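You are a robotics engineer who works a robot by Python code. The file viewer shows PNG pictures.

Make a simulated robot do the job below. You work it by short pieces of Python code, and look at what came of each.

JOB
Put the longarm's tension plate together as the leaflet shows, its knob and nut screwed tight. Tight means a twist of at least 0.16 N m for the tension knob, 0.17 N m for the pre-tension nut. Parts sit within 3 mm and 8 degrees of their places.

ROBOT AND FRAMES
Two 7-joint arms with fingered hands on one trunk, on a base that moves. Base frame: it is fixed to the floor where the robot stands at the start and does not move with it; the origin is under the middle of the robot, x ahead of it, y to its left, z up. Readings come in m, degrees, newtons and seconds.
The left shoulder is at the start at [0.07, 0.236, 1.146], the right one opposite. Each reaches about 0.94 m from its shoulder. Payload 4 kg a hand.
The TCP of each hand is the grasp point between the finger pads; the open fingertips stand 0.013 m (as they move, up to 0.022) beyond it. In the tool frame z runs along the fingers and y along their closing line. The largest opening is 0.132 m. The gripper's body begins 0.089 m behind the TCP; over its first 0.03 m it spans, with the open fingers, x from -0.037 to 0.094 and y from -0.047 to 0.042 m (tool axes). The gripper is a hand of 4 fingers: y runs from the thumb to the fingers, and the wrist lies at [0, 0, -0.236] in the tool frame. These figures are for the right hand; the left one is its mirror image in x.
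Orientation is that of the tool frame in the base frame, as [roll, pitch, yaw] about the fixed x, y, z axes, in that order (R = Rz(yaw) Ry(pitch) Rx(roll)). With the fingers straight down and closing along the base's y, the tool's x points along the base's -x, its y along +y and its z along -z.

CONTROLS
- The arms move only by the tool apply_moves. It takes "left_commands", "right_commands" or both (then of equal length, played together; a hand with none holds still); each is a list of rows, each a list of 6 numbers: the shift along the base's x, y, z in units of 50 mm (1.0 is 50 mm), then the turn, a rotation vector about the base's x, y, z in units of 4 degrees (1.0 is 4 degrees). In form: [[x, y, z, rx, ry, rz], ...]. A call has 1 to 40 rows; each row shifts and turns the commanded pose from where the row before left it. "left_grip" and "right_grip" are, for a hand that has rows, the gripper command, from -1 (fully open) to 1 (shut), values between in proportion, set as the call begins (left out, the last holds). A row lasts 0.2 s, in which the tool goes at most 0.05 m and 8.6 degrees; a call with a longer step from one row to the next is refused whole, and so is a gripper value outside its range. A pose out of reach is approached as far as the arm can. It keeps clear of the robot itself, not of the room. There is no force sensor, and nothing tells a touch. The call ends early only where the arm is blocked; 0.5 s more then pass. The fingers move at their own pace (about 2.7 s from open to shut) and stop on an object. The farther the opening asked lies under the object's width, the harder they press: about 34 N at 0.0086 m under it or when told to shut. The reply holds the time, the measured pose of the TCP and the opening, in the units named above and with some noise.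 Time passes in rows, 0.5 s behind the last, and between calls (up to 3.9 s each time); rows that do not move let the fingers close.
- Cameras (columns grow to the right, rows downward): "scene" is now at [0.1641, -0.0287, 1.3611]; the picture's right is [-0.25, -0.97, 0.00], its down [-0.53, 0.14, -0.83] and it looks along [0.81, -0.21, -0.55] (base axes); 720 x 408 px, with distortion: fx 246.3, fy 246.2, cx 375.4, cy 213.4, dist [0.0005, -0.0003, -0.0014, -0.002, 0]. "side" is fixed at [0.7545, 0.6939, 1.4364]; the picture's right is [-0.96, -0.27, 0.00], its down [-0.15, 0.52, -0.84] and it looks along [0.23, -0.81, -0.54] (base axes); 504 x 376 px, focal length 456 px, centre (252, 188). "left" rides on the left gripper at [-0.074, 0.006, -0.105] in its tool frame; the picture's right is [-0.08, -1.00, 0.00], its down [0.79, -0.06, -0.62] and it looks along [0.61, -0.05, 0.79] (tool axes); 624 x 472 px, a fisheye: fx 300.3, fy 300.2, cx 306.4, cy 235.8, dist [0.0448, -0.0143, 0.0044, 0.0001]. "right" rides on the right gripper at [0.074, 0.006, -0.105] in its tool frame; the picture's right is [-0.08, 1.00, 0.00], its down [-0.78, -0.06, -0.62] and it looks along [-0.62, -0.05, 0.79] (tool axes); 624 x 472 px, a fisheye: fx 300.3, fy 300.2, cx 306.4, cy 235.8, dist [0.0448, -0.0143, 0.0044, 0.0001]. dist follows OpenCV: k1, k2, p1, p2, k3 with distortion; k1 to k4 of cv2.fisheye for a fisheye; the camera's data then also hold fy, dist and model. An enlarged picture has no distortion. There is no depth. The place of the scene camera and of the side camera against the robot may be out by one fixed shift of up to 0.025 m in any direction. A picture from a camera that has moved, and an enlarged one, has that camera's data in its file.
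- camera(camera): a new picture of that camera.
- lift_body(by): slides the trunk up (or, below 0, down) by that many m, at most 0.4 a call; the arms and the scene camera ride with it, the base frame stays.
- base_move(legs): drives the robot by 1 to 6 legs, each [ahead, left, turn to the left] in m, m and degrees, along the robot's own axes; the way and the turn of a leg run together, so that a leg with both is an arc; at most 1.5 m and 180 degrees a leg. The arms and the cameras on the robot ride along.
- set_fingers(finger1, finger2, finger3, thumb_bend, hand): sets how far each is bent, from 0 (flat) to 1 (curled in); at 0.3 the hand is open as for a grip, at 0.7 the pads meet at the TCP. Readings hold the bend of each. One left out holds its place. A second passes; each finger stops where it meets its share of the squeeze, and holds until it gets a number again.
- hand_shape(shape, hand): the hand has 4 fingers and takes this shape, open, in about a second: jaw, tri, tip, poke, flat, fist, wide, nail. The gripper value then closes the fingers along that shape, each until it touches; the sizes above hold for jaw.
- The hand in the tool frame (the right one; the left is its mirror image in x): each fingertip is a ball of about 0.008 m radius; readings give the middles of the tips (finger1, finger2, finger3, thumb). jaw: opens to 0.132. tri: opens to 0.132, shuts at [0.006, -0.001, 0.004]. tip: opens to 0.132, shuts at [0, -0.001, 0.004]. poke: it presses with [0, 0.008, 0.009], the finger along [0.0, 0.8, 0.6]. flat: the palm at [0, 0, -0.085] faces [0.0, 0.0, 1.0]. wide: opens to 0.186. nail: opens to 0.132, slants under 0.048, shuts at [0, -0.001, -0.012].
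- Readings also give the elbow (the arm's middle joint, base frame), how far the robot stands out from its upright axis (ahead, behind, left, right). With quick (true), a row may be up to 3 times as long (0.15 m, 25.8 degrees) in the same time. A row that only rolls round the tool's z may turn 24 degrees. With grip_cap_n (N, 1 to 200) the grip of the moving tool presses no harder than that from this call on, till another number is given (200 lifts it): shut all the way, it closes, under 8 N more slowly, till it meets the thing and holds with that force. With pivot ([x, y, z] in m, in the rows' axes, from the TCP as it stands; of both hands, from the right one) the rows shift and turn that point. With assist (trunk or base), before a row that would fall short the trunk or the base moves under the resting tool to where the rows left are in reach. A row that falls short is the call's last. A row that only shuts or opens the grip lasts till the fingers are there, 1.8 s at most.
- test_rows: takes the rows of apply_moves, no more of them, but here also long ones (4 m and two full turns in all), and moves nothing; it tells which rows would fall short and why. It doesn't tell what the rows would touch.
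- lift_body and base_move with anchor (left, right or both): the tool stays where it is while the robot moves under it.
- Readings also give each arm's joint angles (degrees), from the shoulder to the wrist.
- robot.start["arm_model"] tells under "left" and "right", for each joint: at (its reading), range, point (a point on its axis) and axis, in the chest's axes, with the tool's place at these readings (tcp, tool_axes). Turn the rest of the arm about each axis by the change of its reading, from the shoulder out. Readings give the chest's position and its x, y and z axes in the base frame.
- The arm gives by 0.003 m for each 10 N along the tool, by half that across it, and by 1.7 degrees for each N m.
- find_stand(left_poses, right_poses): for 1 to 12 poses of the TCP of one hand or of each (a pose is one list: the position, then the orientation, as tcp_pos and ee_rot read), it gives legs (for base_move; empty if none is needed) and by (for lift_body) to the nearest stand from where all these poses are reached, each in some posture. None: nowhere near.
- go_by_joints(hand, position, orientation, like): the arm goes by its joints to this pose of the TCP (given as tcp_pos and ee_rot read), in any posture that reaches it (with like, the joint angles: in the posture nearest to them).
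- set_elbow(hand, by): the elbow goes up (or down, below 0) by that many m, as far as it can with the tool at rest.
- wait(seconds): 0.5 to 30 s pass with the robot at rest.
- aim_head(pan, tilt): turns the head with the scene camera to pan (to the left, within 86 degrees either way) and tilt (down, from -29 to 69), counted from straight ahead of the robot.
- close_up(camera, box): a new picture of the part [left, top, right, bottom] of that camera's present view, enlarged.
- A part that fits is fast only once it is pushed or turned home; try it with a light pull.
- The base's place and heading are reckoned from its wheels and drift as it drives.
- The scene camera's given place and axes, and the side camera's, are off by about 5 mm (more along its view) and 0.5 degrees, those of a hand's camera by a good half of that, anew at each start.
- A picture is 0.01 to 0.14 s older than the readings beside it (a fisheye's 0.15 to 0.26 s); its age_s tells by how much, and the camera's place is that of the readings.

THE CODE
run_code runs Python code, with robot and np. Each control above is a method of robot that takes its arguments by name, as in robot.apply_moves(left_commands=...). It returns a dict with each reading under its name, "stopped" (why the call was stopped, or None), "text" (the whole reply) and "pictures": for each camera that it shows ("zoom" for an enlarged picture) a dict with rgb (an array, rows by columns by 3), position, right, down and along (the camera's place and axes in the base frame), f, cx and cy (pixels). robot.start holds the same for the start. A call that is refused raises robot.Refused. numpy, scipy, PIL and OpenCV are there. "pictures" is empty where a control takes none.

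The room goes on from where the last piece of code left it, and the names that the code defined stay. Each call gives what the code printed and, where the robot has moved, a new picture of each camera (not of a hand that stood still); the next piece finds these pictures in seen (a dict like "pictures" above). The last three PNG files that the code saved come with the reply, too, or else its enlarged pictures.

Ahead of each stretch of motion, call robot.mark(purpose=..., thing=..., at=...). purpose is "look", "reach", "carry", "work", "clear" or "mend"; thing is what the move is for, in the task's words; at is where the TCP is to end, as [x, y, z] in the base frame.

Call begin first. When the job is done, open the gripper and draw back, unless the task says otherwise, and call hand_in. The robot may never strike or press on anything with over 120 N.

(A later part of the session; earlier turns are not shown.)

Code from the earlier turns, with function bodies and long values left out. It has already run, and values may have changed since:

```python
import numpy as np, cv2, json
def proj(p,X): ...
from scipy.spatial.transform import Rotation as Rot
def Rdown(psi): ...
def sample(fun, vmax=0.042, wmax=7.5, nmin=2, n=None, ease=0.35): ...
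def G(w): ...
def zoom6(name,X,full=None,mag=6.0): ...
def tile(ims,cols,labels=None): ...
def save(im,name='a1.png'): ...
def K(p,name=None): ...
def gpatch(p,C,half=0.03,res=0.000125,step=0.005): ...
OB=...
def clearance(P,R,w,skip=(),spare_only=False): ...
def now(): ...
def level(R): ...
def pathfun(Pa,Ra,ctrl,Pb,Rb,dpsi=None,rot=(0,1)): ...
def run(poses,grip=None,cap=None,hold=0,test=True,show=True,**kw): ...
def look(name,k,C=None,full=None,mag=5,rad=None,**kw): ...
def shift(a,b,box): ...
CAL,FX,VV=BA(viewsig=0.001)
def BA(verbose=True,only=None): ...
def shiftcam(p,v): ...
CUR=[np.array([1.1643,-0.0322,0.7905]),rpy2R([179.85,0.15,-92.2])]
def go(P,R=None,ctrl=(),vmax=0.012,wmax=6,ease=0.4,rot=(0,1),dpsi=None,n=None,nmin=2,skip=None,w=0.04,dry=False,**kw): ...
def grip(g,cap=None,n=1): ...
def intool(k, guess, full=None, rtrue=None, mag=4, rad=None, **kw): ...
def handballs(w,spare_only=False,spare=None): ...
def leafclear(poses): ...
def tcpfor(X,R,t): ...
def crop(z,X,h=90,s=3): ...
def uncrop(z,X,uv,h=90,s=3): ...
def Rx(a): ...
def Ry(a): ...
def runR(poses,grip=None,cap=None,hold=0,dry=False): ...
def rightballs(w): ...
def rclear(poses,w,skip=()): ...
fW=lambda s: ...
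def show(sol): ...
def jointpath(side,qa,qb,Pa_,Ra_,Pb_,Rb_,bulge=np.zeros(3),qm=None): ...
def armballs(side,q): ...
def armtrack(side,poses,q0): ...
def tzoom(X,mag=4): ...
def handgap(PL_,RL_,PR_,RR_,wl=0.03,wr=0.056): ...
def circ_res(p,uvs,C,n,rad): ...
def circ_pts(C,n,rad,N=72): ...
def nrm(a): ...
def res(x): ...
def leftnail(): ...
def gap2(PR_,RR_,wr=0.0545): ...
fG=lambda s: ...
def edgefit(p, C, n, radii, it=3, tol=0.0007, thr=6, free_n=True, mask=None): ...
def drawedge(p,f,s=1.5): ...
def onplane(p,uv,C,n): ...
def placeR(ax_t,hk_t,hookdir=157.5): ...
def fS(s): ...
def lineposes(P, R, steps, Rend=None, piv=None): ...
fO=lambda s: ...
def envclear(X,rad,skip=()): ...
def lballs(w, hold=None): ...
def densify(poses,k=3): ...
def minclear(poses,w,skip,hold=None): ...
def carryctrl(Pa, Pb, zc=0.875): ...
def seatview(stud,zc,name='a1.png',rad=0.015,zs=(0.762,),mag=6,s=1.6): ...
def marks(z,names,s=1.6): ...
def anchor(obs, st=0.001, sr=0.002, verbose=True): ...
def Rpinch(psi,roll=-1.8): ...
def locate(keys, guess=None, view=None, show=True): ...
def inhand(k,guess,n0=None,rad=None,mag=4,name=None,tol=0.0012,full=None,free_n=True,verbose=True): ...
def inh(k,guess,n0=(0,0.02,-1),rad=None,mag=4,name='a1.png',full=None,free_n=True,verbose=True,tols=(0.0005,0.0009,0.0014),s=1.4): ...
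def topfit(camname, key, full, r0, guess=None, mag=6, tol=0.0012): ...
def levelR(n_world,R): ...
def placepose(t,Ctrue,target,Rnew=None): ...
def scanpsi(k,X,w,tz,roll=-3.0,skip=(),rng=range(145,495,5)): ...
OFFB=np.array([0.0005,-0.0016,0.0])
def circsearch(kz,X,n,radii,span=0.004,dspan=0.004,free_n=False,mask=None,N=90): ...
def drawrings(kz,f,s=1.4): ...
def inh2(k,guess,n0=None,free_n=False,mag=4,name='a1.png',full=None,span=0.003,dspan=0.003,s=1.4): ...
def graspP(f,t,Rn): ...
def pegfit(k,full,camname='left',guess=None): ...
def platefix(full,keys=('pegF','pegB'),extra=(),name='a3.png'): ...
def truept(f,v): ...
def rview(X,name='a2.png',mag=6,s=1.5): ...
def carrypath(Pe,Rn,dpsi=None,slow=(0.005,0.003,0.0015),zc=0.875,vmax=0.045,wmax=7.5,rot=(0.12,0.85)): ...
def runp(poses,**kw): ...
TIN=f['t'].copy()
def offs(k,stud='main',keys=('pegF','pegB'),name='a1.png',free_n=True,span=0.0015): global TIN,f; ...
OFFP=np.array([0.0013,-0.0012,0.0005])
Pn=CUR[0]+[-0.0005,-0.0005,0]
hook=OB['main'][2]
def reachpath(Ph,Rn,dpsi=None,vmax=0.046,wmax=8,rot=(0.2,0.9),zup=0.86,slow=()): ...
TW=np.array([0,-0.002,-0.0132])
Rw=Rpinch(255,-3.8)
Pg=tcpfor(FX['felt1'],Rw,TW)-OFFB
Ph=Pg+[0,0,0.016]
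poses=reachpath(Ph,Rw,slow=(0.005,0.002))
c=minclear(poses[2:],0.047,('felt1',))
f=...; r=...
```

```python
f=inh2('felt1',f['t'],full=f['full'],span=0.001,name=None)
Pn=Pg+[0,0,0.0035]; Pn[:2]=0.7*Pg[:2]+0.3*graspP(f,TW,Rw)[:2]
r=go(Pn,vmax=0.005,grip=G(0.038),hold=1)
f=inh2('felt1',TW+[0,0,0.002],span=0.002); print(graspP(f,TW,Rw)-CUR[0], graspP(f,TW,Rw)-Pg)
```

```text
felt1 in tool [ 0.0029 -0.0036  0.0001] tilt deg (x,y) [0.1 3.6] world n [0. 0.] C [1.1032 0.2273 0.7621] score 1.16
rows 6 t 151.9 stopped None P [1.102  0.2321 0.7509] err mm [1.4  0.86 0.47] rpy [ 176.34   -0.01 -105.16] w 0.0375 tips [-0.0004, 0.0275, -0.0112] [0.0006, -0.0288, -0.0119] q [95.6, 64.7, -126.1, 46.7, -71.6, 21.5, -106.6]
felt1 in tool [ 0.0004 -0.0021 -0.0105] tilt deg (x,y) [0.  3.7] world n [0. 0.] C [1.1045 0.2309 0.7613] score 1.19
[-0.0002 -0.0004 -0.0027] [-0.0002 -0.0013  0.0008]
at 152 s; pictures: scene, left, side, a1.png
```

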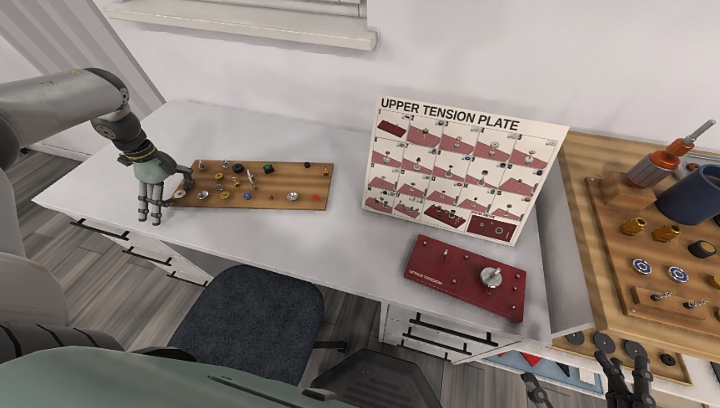

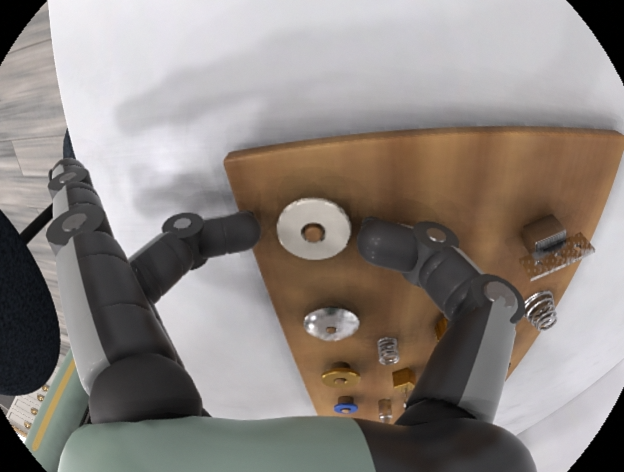

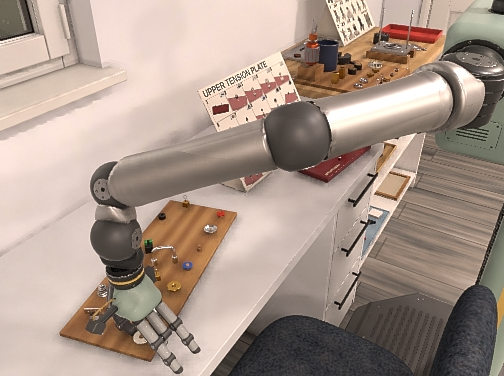

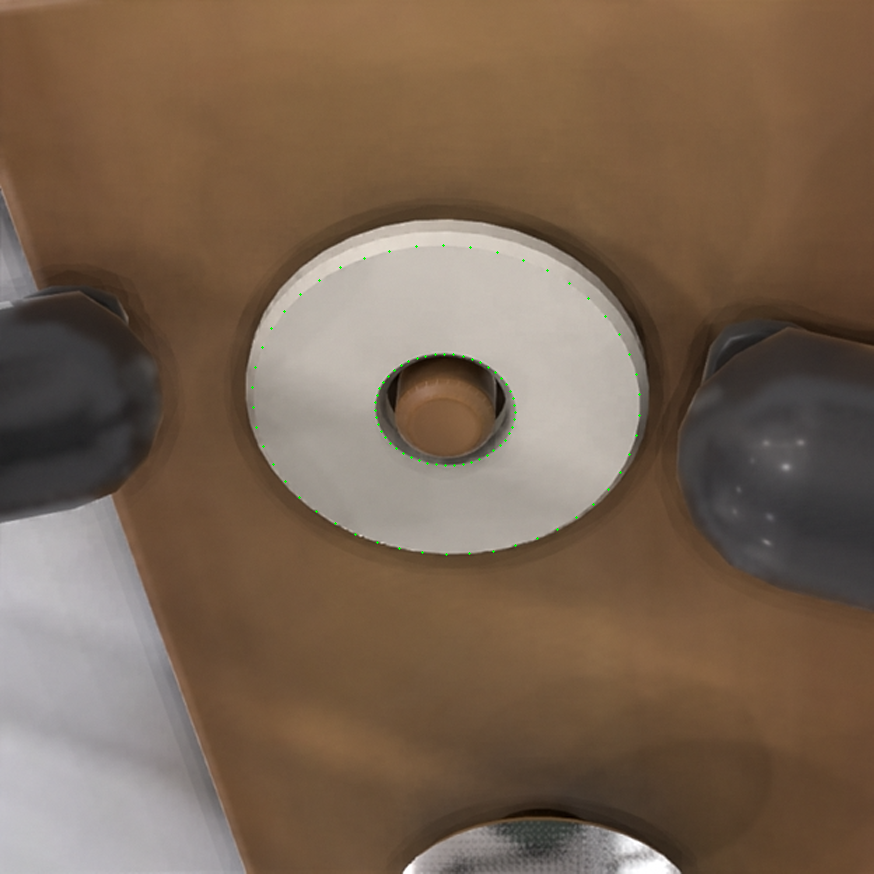

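```python
def closelift(k,t,Rn,cap=5,lift=0.004,thing='',at=None,free_n=True):
    global f,TIN
    Pn=graspP(f,t,Rn)
    r=go(Pn,Rn,nmin=2,hold=1)
    f=inh2(k,t,span=0.001,name=None)
    e=f['t']-t
    if abs(e[2])>0.0008 or abs(e[0])>0.0013 or abs(e[1])>0.002: print('not closed',e); save(drawrings(f['kz'],f),'a1.png'); return None
    r=grip(1.0,cap=cap,n=2)
    robot.mark(purpose='carry',thing=thing,at=[float(x) for x in at])
    r=go(CUR[0]+[0,0,lift],nmin=2,hold=1)
    f=inh2(k,f['t']+[0,0,-0.0004],n0=f['nt'],free_n=free_n,span=0.0015); TIN=f['t'].copy()
    return r
r=closelift('felt1',TW,Rw,thing='second felt washer',at=[0.846,-0.602,0.79])
```

```text
rows 3 t 152.6 stopped None P [1.1022 0.2305 0.7482] err mm [ 1.83 -0.35  0.49] rpy [ 176.45    0.07 -105.25] w 0.0375 tips [-0.0004, 0.0275, -0.0112] [0.0003, -0.0273, -0.0125] q [95.3, 64.7, -126.1, 46.8, -71.2, 21.5, -106.3]
felt1 in tool [ 0.0004 -0.0025 -0.0135] tilt deg (x,y) [-0.1  3.6] world n [0. 0.] C [1.1052 0.2292 0.7615] score 1.14
t 154.3 stopped None w 0.0253 tips [0.0, 0.017, -0.0127] [0.0005, -0.0244, -0.0136] [1.1016, 0.2297, 0.7486] [176.5, 0.0, -105.3]
rows 3 t 155.1 stopped None P [1.1026 0.2293 0.752 ] err mm [ 2.27 -1.49  0.3 ] rpy [ 176.44   -0.01 -105.26] w 0.024 tips [0.0, 0.0181, -0.0114] [0.0005, -0.0244, -0.0136] q [95.9, 64.8, -126.1, 47.0, -71.8, 21.3, -106.5]
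felt1 in tool [-0.0002 -0.0024 -0.0133] tilt deg (x,y) [-0.7  3.2] world n [0.5 0.6] C [1.1057 0.2287 0.7652] score 0.88
at 155 s; pictures: scene, left, side, a1.png
```

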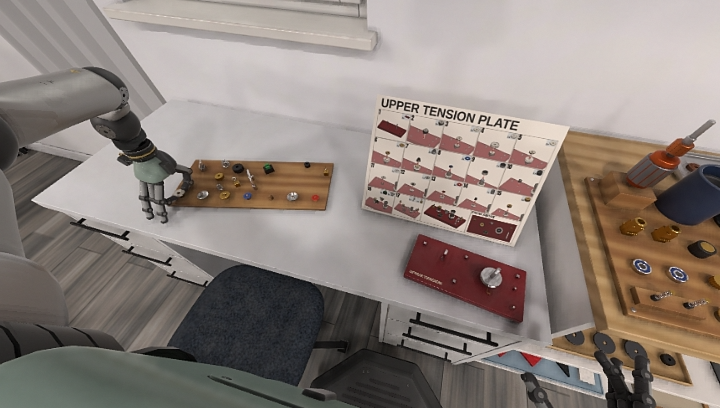

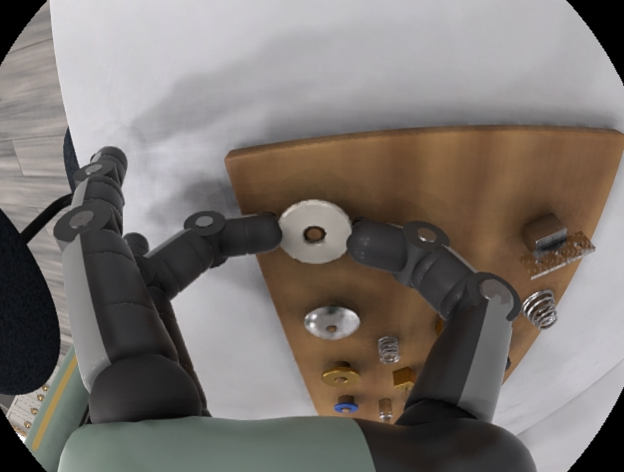

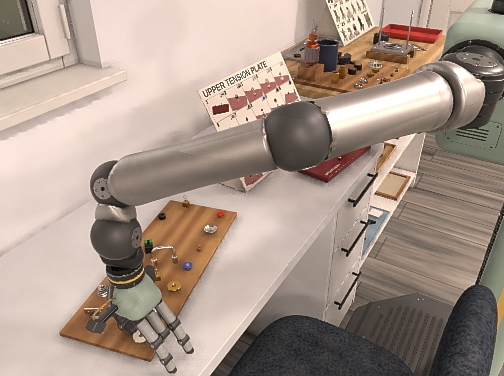

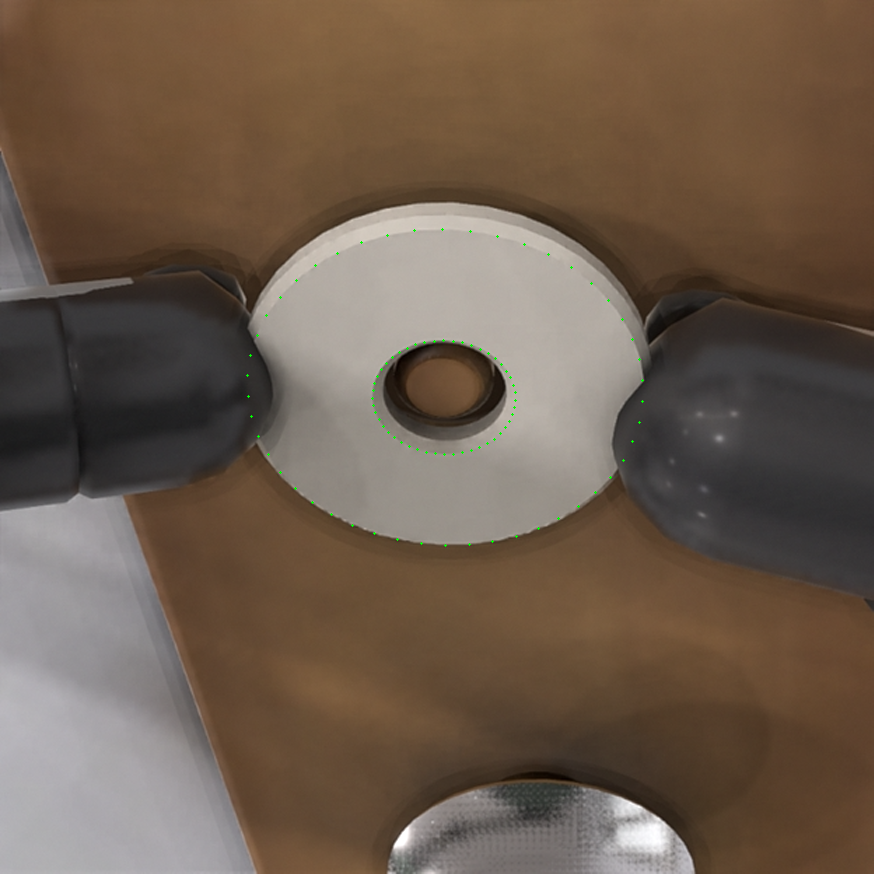

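```python
def Rfor(psi,nt):
    R=Rdown(psi); return levelR(R@np.array(nt),R)
del OB['felt1']
Rh=Rfor(240,f['nt']); Pe=tcpfor(FX['main']+[0,0,0.0085],Rh,TIN)-OFFP+[0,0.001,0]
poses=carrypath(Pe,Rh,slow=(0.005,0.0035,0.0025,0.0015)); c=minclear(poses[2:],0.024,('pin_felt1',)); print(len(poses),c,[np.round(p[0],4).tolist() for p in poses[:3]])
if c[0]>0.002:
    r=runp(poses,hold=1)
    d=offs('felt1',span=0.0025); z=rview(FX['main'])
```

```text
29 (0.0037, 'main') [[1.1003, 0.2308, 0.7517], [1.0999, 0.2298, 0.7628], [1.0968, 0.2218, 0.783]]
rows 29 t 161.6 stopped None P [ 0.8466 -0.6017  0.825 ] err mm [ 2.13 -1.05  0.67] rpy [ 176.98    0.65 -119.99] w 0.0233 tips [0.0, 0.0181, -0.0114] [0.0005, -0.0244, -0.0136] q [109.5, -19.4, -112.6, 82.4, -63.9, 24.9, -2.5]
felt1 in tool [-0.0009 -0.0028 -0.0145] tilt deg (x,y) [0.4 1.9] world n [ 0.5 -1.5] C [ 0.85   -0.6028  0.8393] score 0.95
anchor [-1.5  -1.14 -0.06] [-0.01  0.01  0.03] res [0.5 0.4]
off mm [0.04 0.36 9.81] OFF [ 0.6  -2.18  0.64] read-cmd [ 1.6 -1.1  1.5]
at 162 s; pictures: scene, right, left, side, a1.png, a2.png
```

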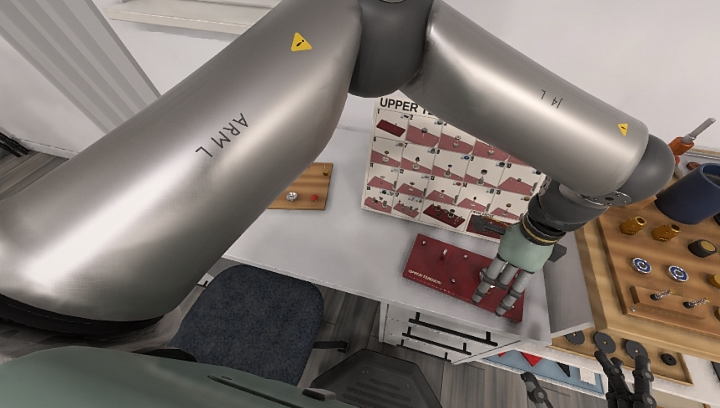

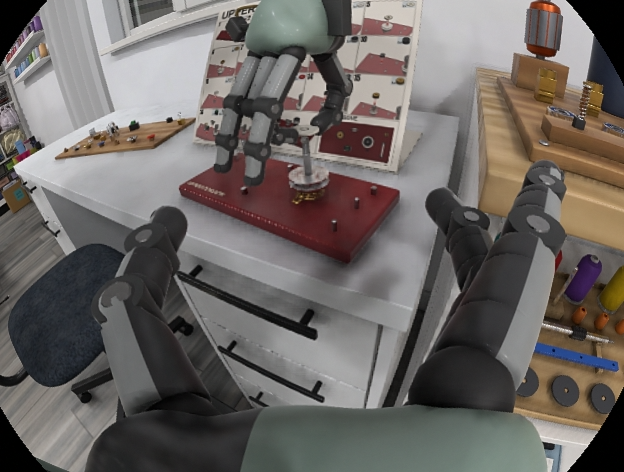

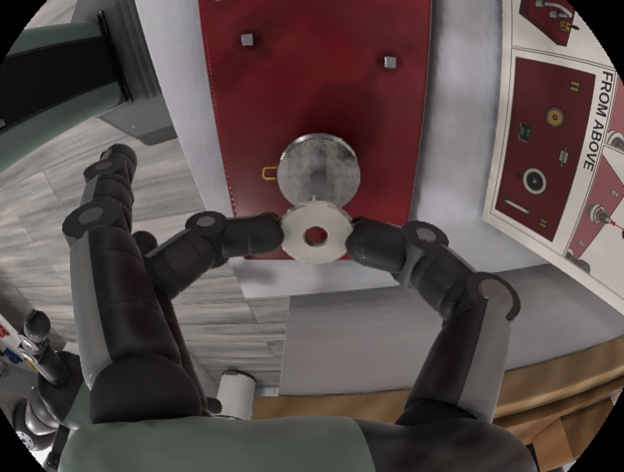

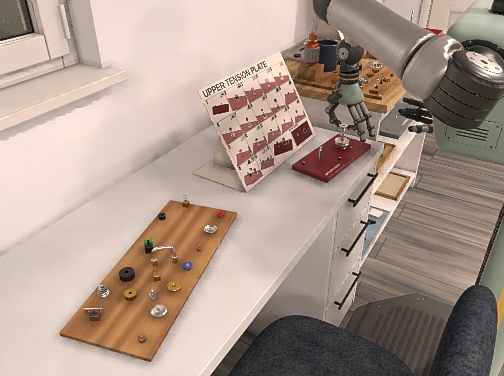

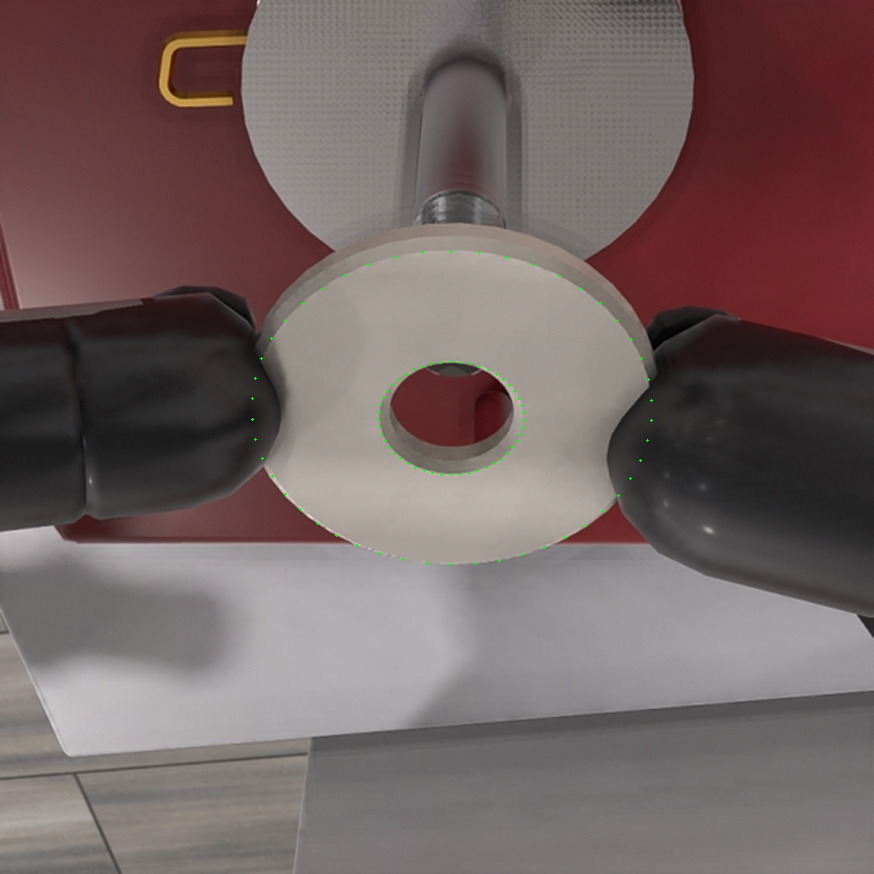

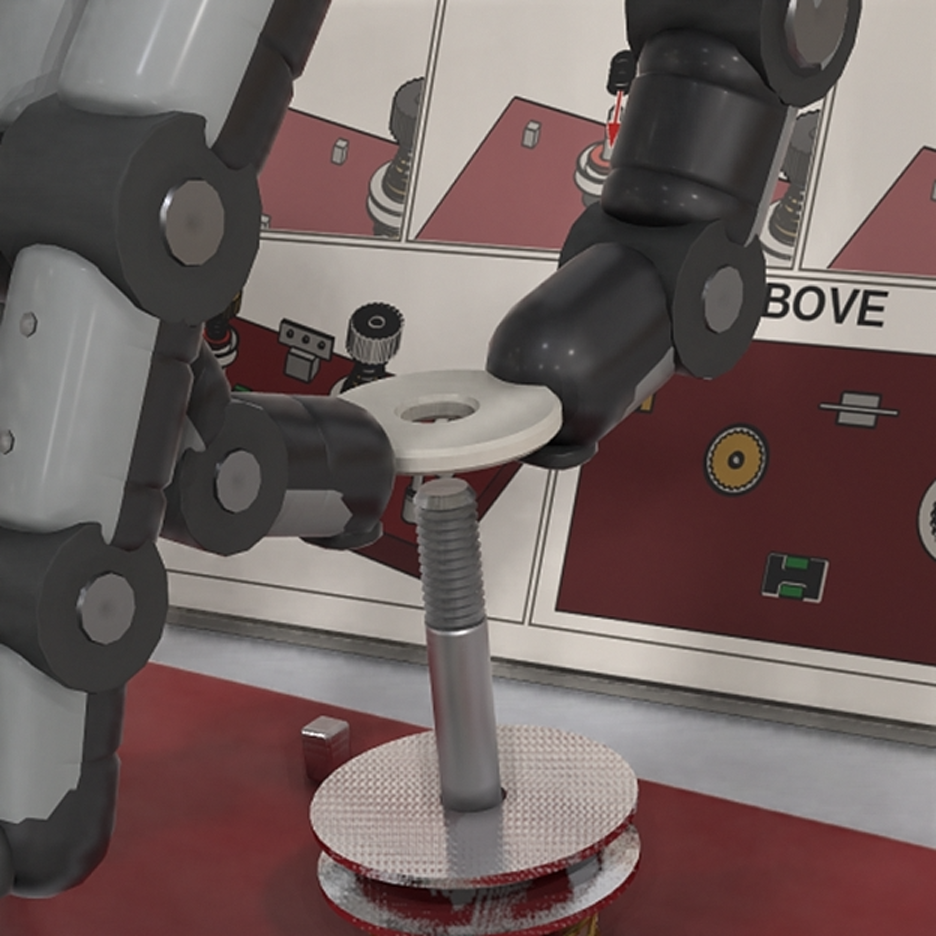

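```python
def threadpath(stud,thick,zend,off=None,level=True,vfast=0.008,blend=1.0):
    off=OFFP if off is None else off
    Rn=levelR(f['n'],CUR[1]) if level and np.degrees(np.hypot(*f['n'][:2]))>1.2 else CUR[1]
    Pa=tcpfor(FX[stud]+[0,0,thick+0.0015],Rn,TIN)-off
    poses=[(CUR[0].copy(),CUR[1])]; gap=CUR[0][2]-Pa[2]
    n=max(1,int(np.ceil(gap/0.003)))
    for i in range(n):
        u=min(1,(i+1)/max(n-1,1)); P=Pa.copy(); P[:2]=CUR[0][:2]+(Pa[:2]-CUR[0][:2])*u; P[2]=CUR[0][2]-gap*(i+1)/n
        poses.append((P,Rot.from_rotvec(Rot.from_matrix(Rn@CUR[1].T).as_rotvec()*u).as_matrix()@CUR[1]))
    z=Pa[2]; st=[0.002,0.002,0.003,0.005]; i=0
    while z>zend+1e-6:
        s=st[i] if i<len(st) else vfast; rem=z-zend
        if rem>0.003 and rem<s+0.003: s=rem-0.0025
        z=max(z-max(s,0.0008),zend); i+=1; poses.append((np.r_[Pa[:2],z],Rn))
    return poses
poses=threadpath('main',0.003,0.7905); print([np.round(p[0],4).tolist() for p in poses])
r=runp(poses)
robot.mark(purpose='clear',thing='second felt washer',at=[float(x) for x in CUR[0]])
z=zoom6('right',[*FX['main'][:2],0.80],None,6); a=z['rgb']
r=grip(G(0.036))
k_=seatview('main',0.80,'a2.png',zs=(0.7912,),rad=0.015); save(a,'a1.png')
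```

```text
[[0.8445, -0.6006, 0.8243], [0.8439, -0.6023, 0.8217], [0.8439, -0.6023, 0.8191], [0.8439, -0.6023, 0.8171], [0.8439, -0.6023, 0.8151], [0.8439, -0.6023, 0.8121], [0.8439, -0.6023, 0.8071], [0.8439, -0.6023, 0.7991], [0.8439, -0.6023, 0.793], [0.8439, -0.6023, 0.7905]]
rows 9 t 163.7 stopped None P [ 0.8465 -0.6027  0.7908] err mm [ 2.68 -0.39  0.33] rpy [ 177.8    -0.22 -119.98] w 0.0228 tips [0.0, 0.0181, -0.0114] [-0.0004, -0.0222, -0.0129] q [105.5, -19.7, -115.1, 82.1, -61.3, 20.7, -2.3]
t 165.4 stopped None w 0.0367 tips [0.0, 0.0263, -0.0118] [-0.0003, -0.0276, -0.0132] [0.8447, -0.6041, 0.7905] [177.8, -0.3, -120.0]
at 165 s; pictures: scene, left, side, a2.png, a1.png
```

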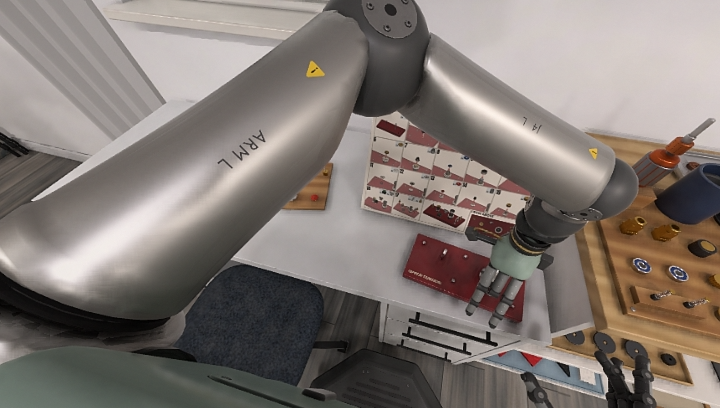

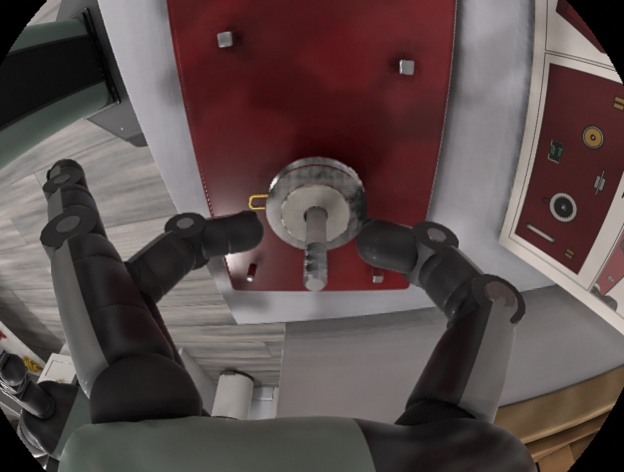

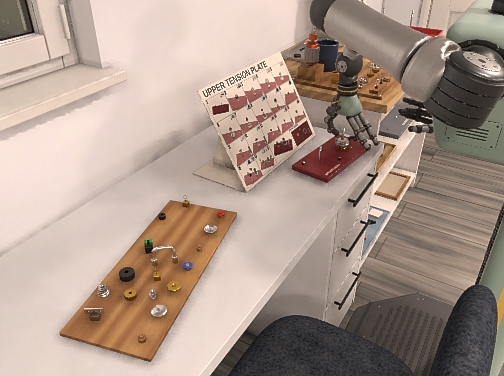

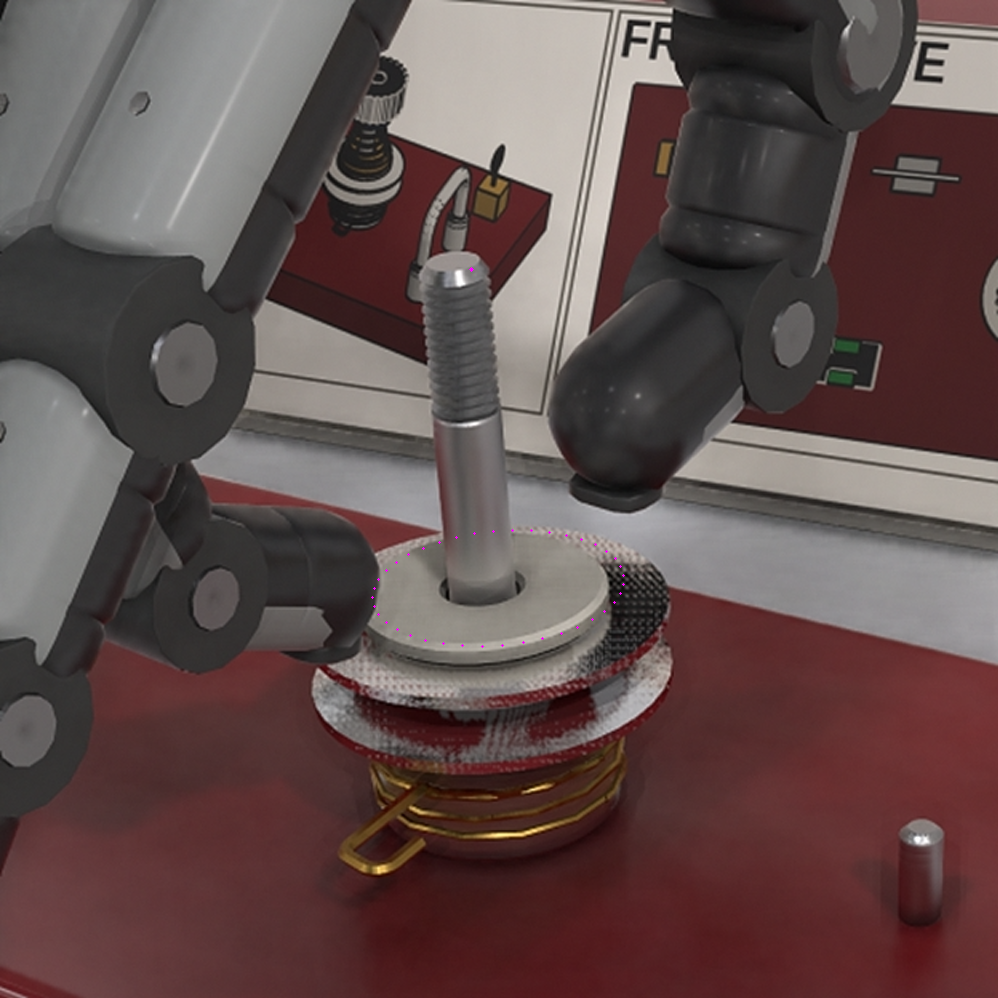

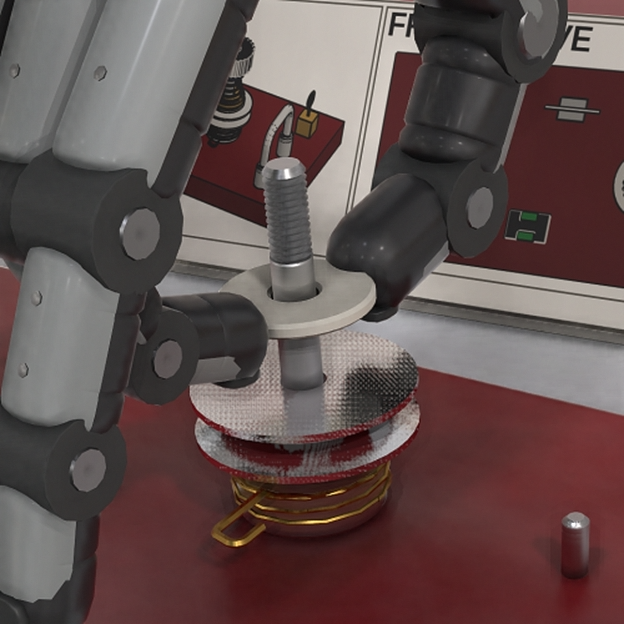

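```python
OB['main']=[OB['main'][0],(FX['main'][0],FX['main'][1],0.022,0.7882),(FX['main'][0],FX['main'][1],0.015,0.7908)]
def approach(k,psi,t,w,roll=-3.0,thing='',X=None,hover=0.016,dpsi=None,meas=True,off=None,skip=()):
    global Rw,Pg,f
    Rw=Rpinch(psi,roll); Pg=tcpfor(FX[k] if X is None else X,Rw,t)-(OFFB if off is None else off); Ph=Pg+[0,0,hover]
    poses=reachpath(Ph,Rw,slow=(0.005,0.0025,0.0012),dpsi=dpsi); c=minclear(poses[2:],w,(k,'pin_'+k)+tuple(skip))
    c2=minclear([(Ph,Rw),(Pg,Rw)],w,(k,'pin_'+k,'board','desk')+tuple(skip)); print(len(poses),c,c2)
    if c[0]<0.003 or c2[0]<0.002: print('NOT RUN'); return None
    robot.mark(purpose='reach',thing=thing,at=[float(x) for x in Pg])
    r=runp(poses,grip=G(w))
    if r and meas: f=inh2(k,np.array(t)+[0,0,hover-0.001],span=0.004); print('to grasp',((graspP(f,t,Rw)-Pg)*1e3).round(1))
    return r
TG=np.array([0,-0.002,-0.0140])
r=approach('gold',213,TG,0.036,thing='gold washer')
```

```text
26 (0.0116, 'handle') (0.0088, 'handle')
rows 25 t 171.2 stopped None P [1.101  0.1012 0.762 ] err mm [ 2.11 -0.15 -1.32] rpy [ 177.16    0.02 -147.05] w 0.0367 tips [0.0, 0.0263, -0.0118] [-0.0003, -0.0276, -0.0132] q [106.9, 67.4, -129.0, 77.8, -70.8, 9.5, -122.7]
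gold in tool [ 0.0032 -0.0044  0.0014] tilt deg (x,y) [-0.   2.8] world n [0. 0.] C [1.1007 0.0959 0.7604] score 1.17
to grasp [-1.8 -3.1  0.5]
at 171 s; pictures: scene, right, left, side, a1.png
```

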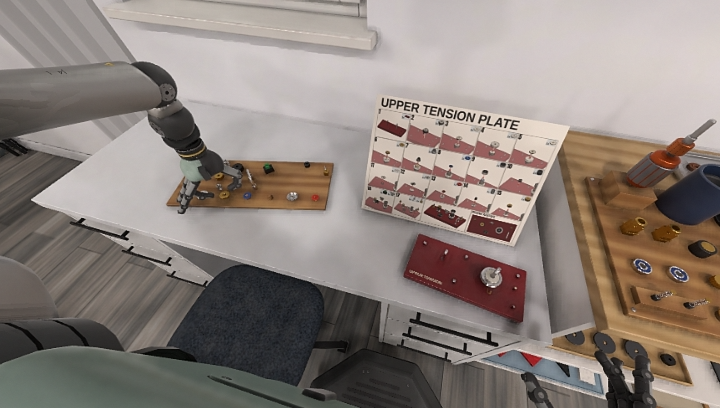

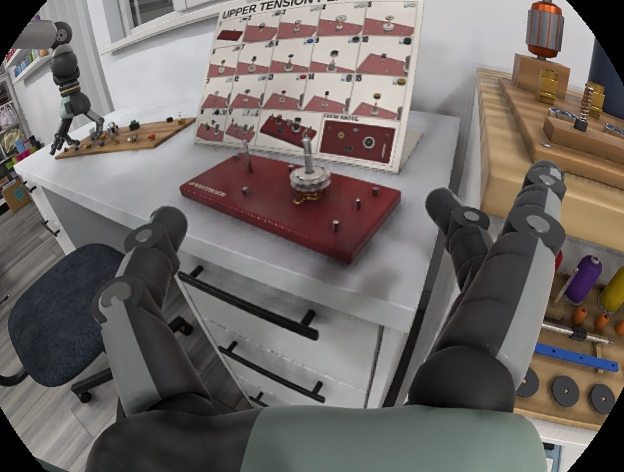

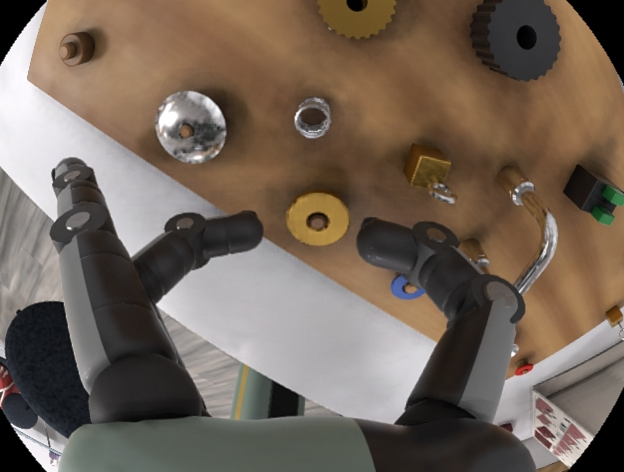

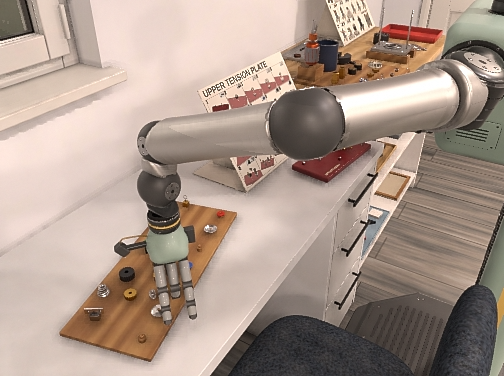

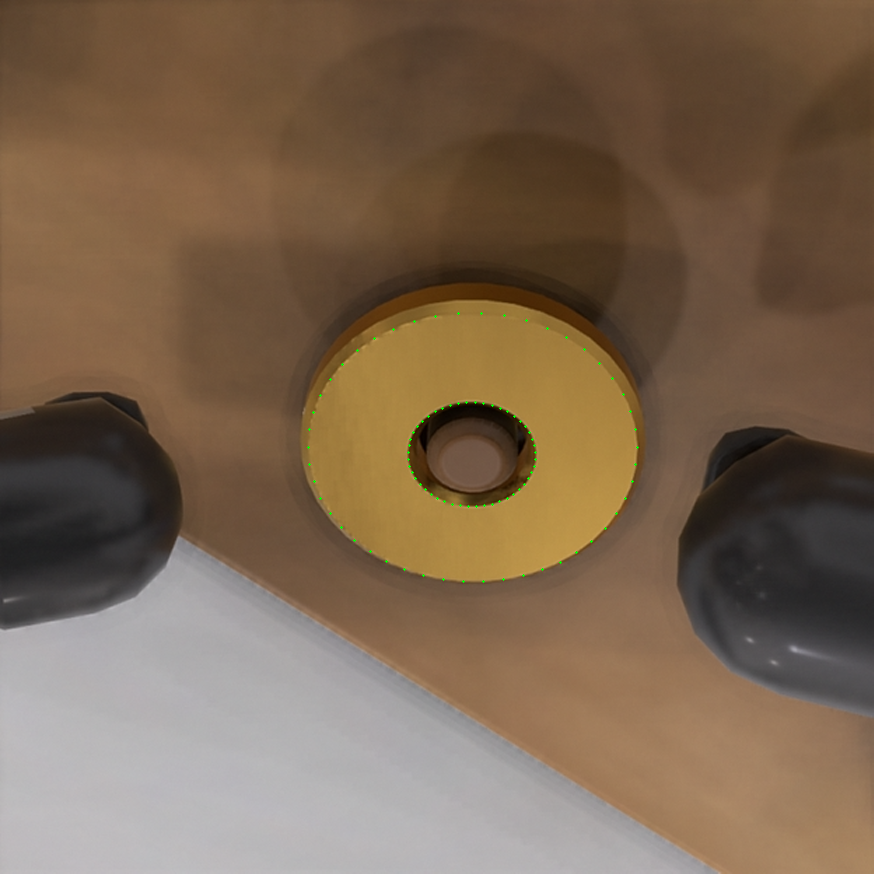

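```python
DB={}
def keep(tag,keys,full,v=None):
    for k,X in keys.items():
        u,w_=proj(full,X)
        if 20<u<604 and 10<w_<415:
            z=zoom6('left',X,full,5); kz=K(z); DB[(tag,k)]=shiftcam(kz,v) if v is not None else kz
GUESS={'knob':[1.211,0.0947,0.768],'nut':[1.177,0.142,0.763],'spring':[1.1356,0.1268,0.760],'dome':[1.104,0.164,0.760],'pig1':[1.1497,0.0789,0.77],'cone':[1.237,0.1454,0.76],'guide':[1.215,0.209,0.765],'sensor':[1.2102,-0.0028,0.765],'dish':[1.097,-0.1006,0.76],'spacer':[1.2335,-0.1196,0.762],'pig2':[1.1979,-0.1878,0.77],'handle':[1.155,0.0295,0.78]}
v=np.r_[FX['gold']-f['C'],0,0,0]; keep('goldhover',GUESS,f['full'],v)
def sink(k,t,frac=0.35,above=0.003):
    global f
    Pm=graspP(f,t,Rw); Pn=Pg+frac*(Pm-Pg); Pn[2]=Pg[2]+0.0005+above
    r=go(Pn,ctrl=[np.r_[Pn[:2],CUR[0][2]-0.003]],vmax=0.005,hold=1)
    f=inh2(k,np.array(t)+[0,0,above],span=0.002,name=None); print('to grasp',((graspP(f,t,Rw)-Pg)*1e3).round(1))
sink('gold',TG)
r=closelift('gold',TG,Rw,thing='gold washer',at=[0.846,-0.602,0.79])
save(tile([DB[k]['rgb'] for k in DB],3,labels=[k[1] for k in DB]),'a2.png')
```

```text
rows 6 t 172.7 stopped None P [1.1006 0.099  0.7501] err mm [ 2.42 -1.29 -0.75] rpy [ 177.2    -0.11 -146.85] w 0.0367 tips [0.0, 0.0263, -0.0118] [-0.0003, -0.0276, -0.0132] q [105.1, 67.1, -128.9, 77.8, -69.0, 9.3, -122.1]
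gold in tool [ 0.0007 -0.0023 -0.0118] tilt deg (x,y) [0.1 2.8] world n [0. 0.] C [1.1017 0.0962 0.7618] score 1.26
to grasp [-1.1 -1.6  1.3]
rows 3 t 173.3 stopped None P [1.0999 0.0994 0.7497] err mm [ 2.15 -0.35  1.01] rpy [ 177.31   -0.03 -146.93] w 0.0367 tips [0.0, 0.0263, -0.0118] [-0.0003, -0.0276, -0.0132] q [104.8, 67.1, -128.9, 77.7, -68.8, 9.3, -122.1]
gold in tool [ 0.0008 -0.0023 -0.0131] tilt deg (x,y) [0.  2.7] world n [0. 0.] C [1.1009 0.0965 0.7627] score 1.23
not closed [ 0.0008 -0.0003  0.0009]
at 173 s; pictures: scene, left, side, a1.png, a2.png
```

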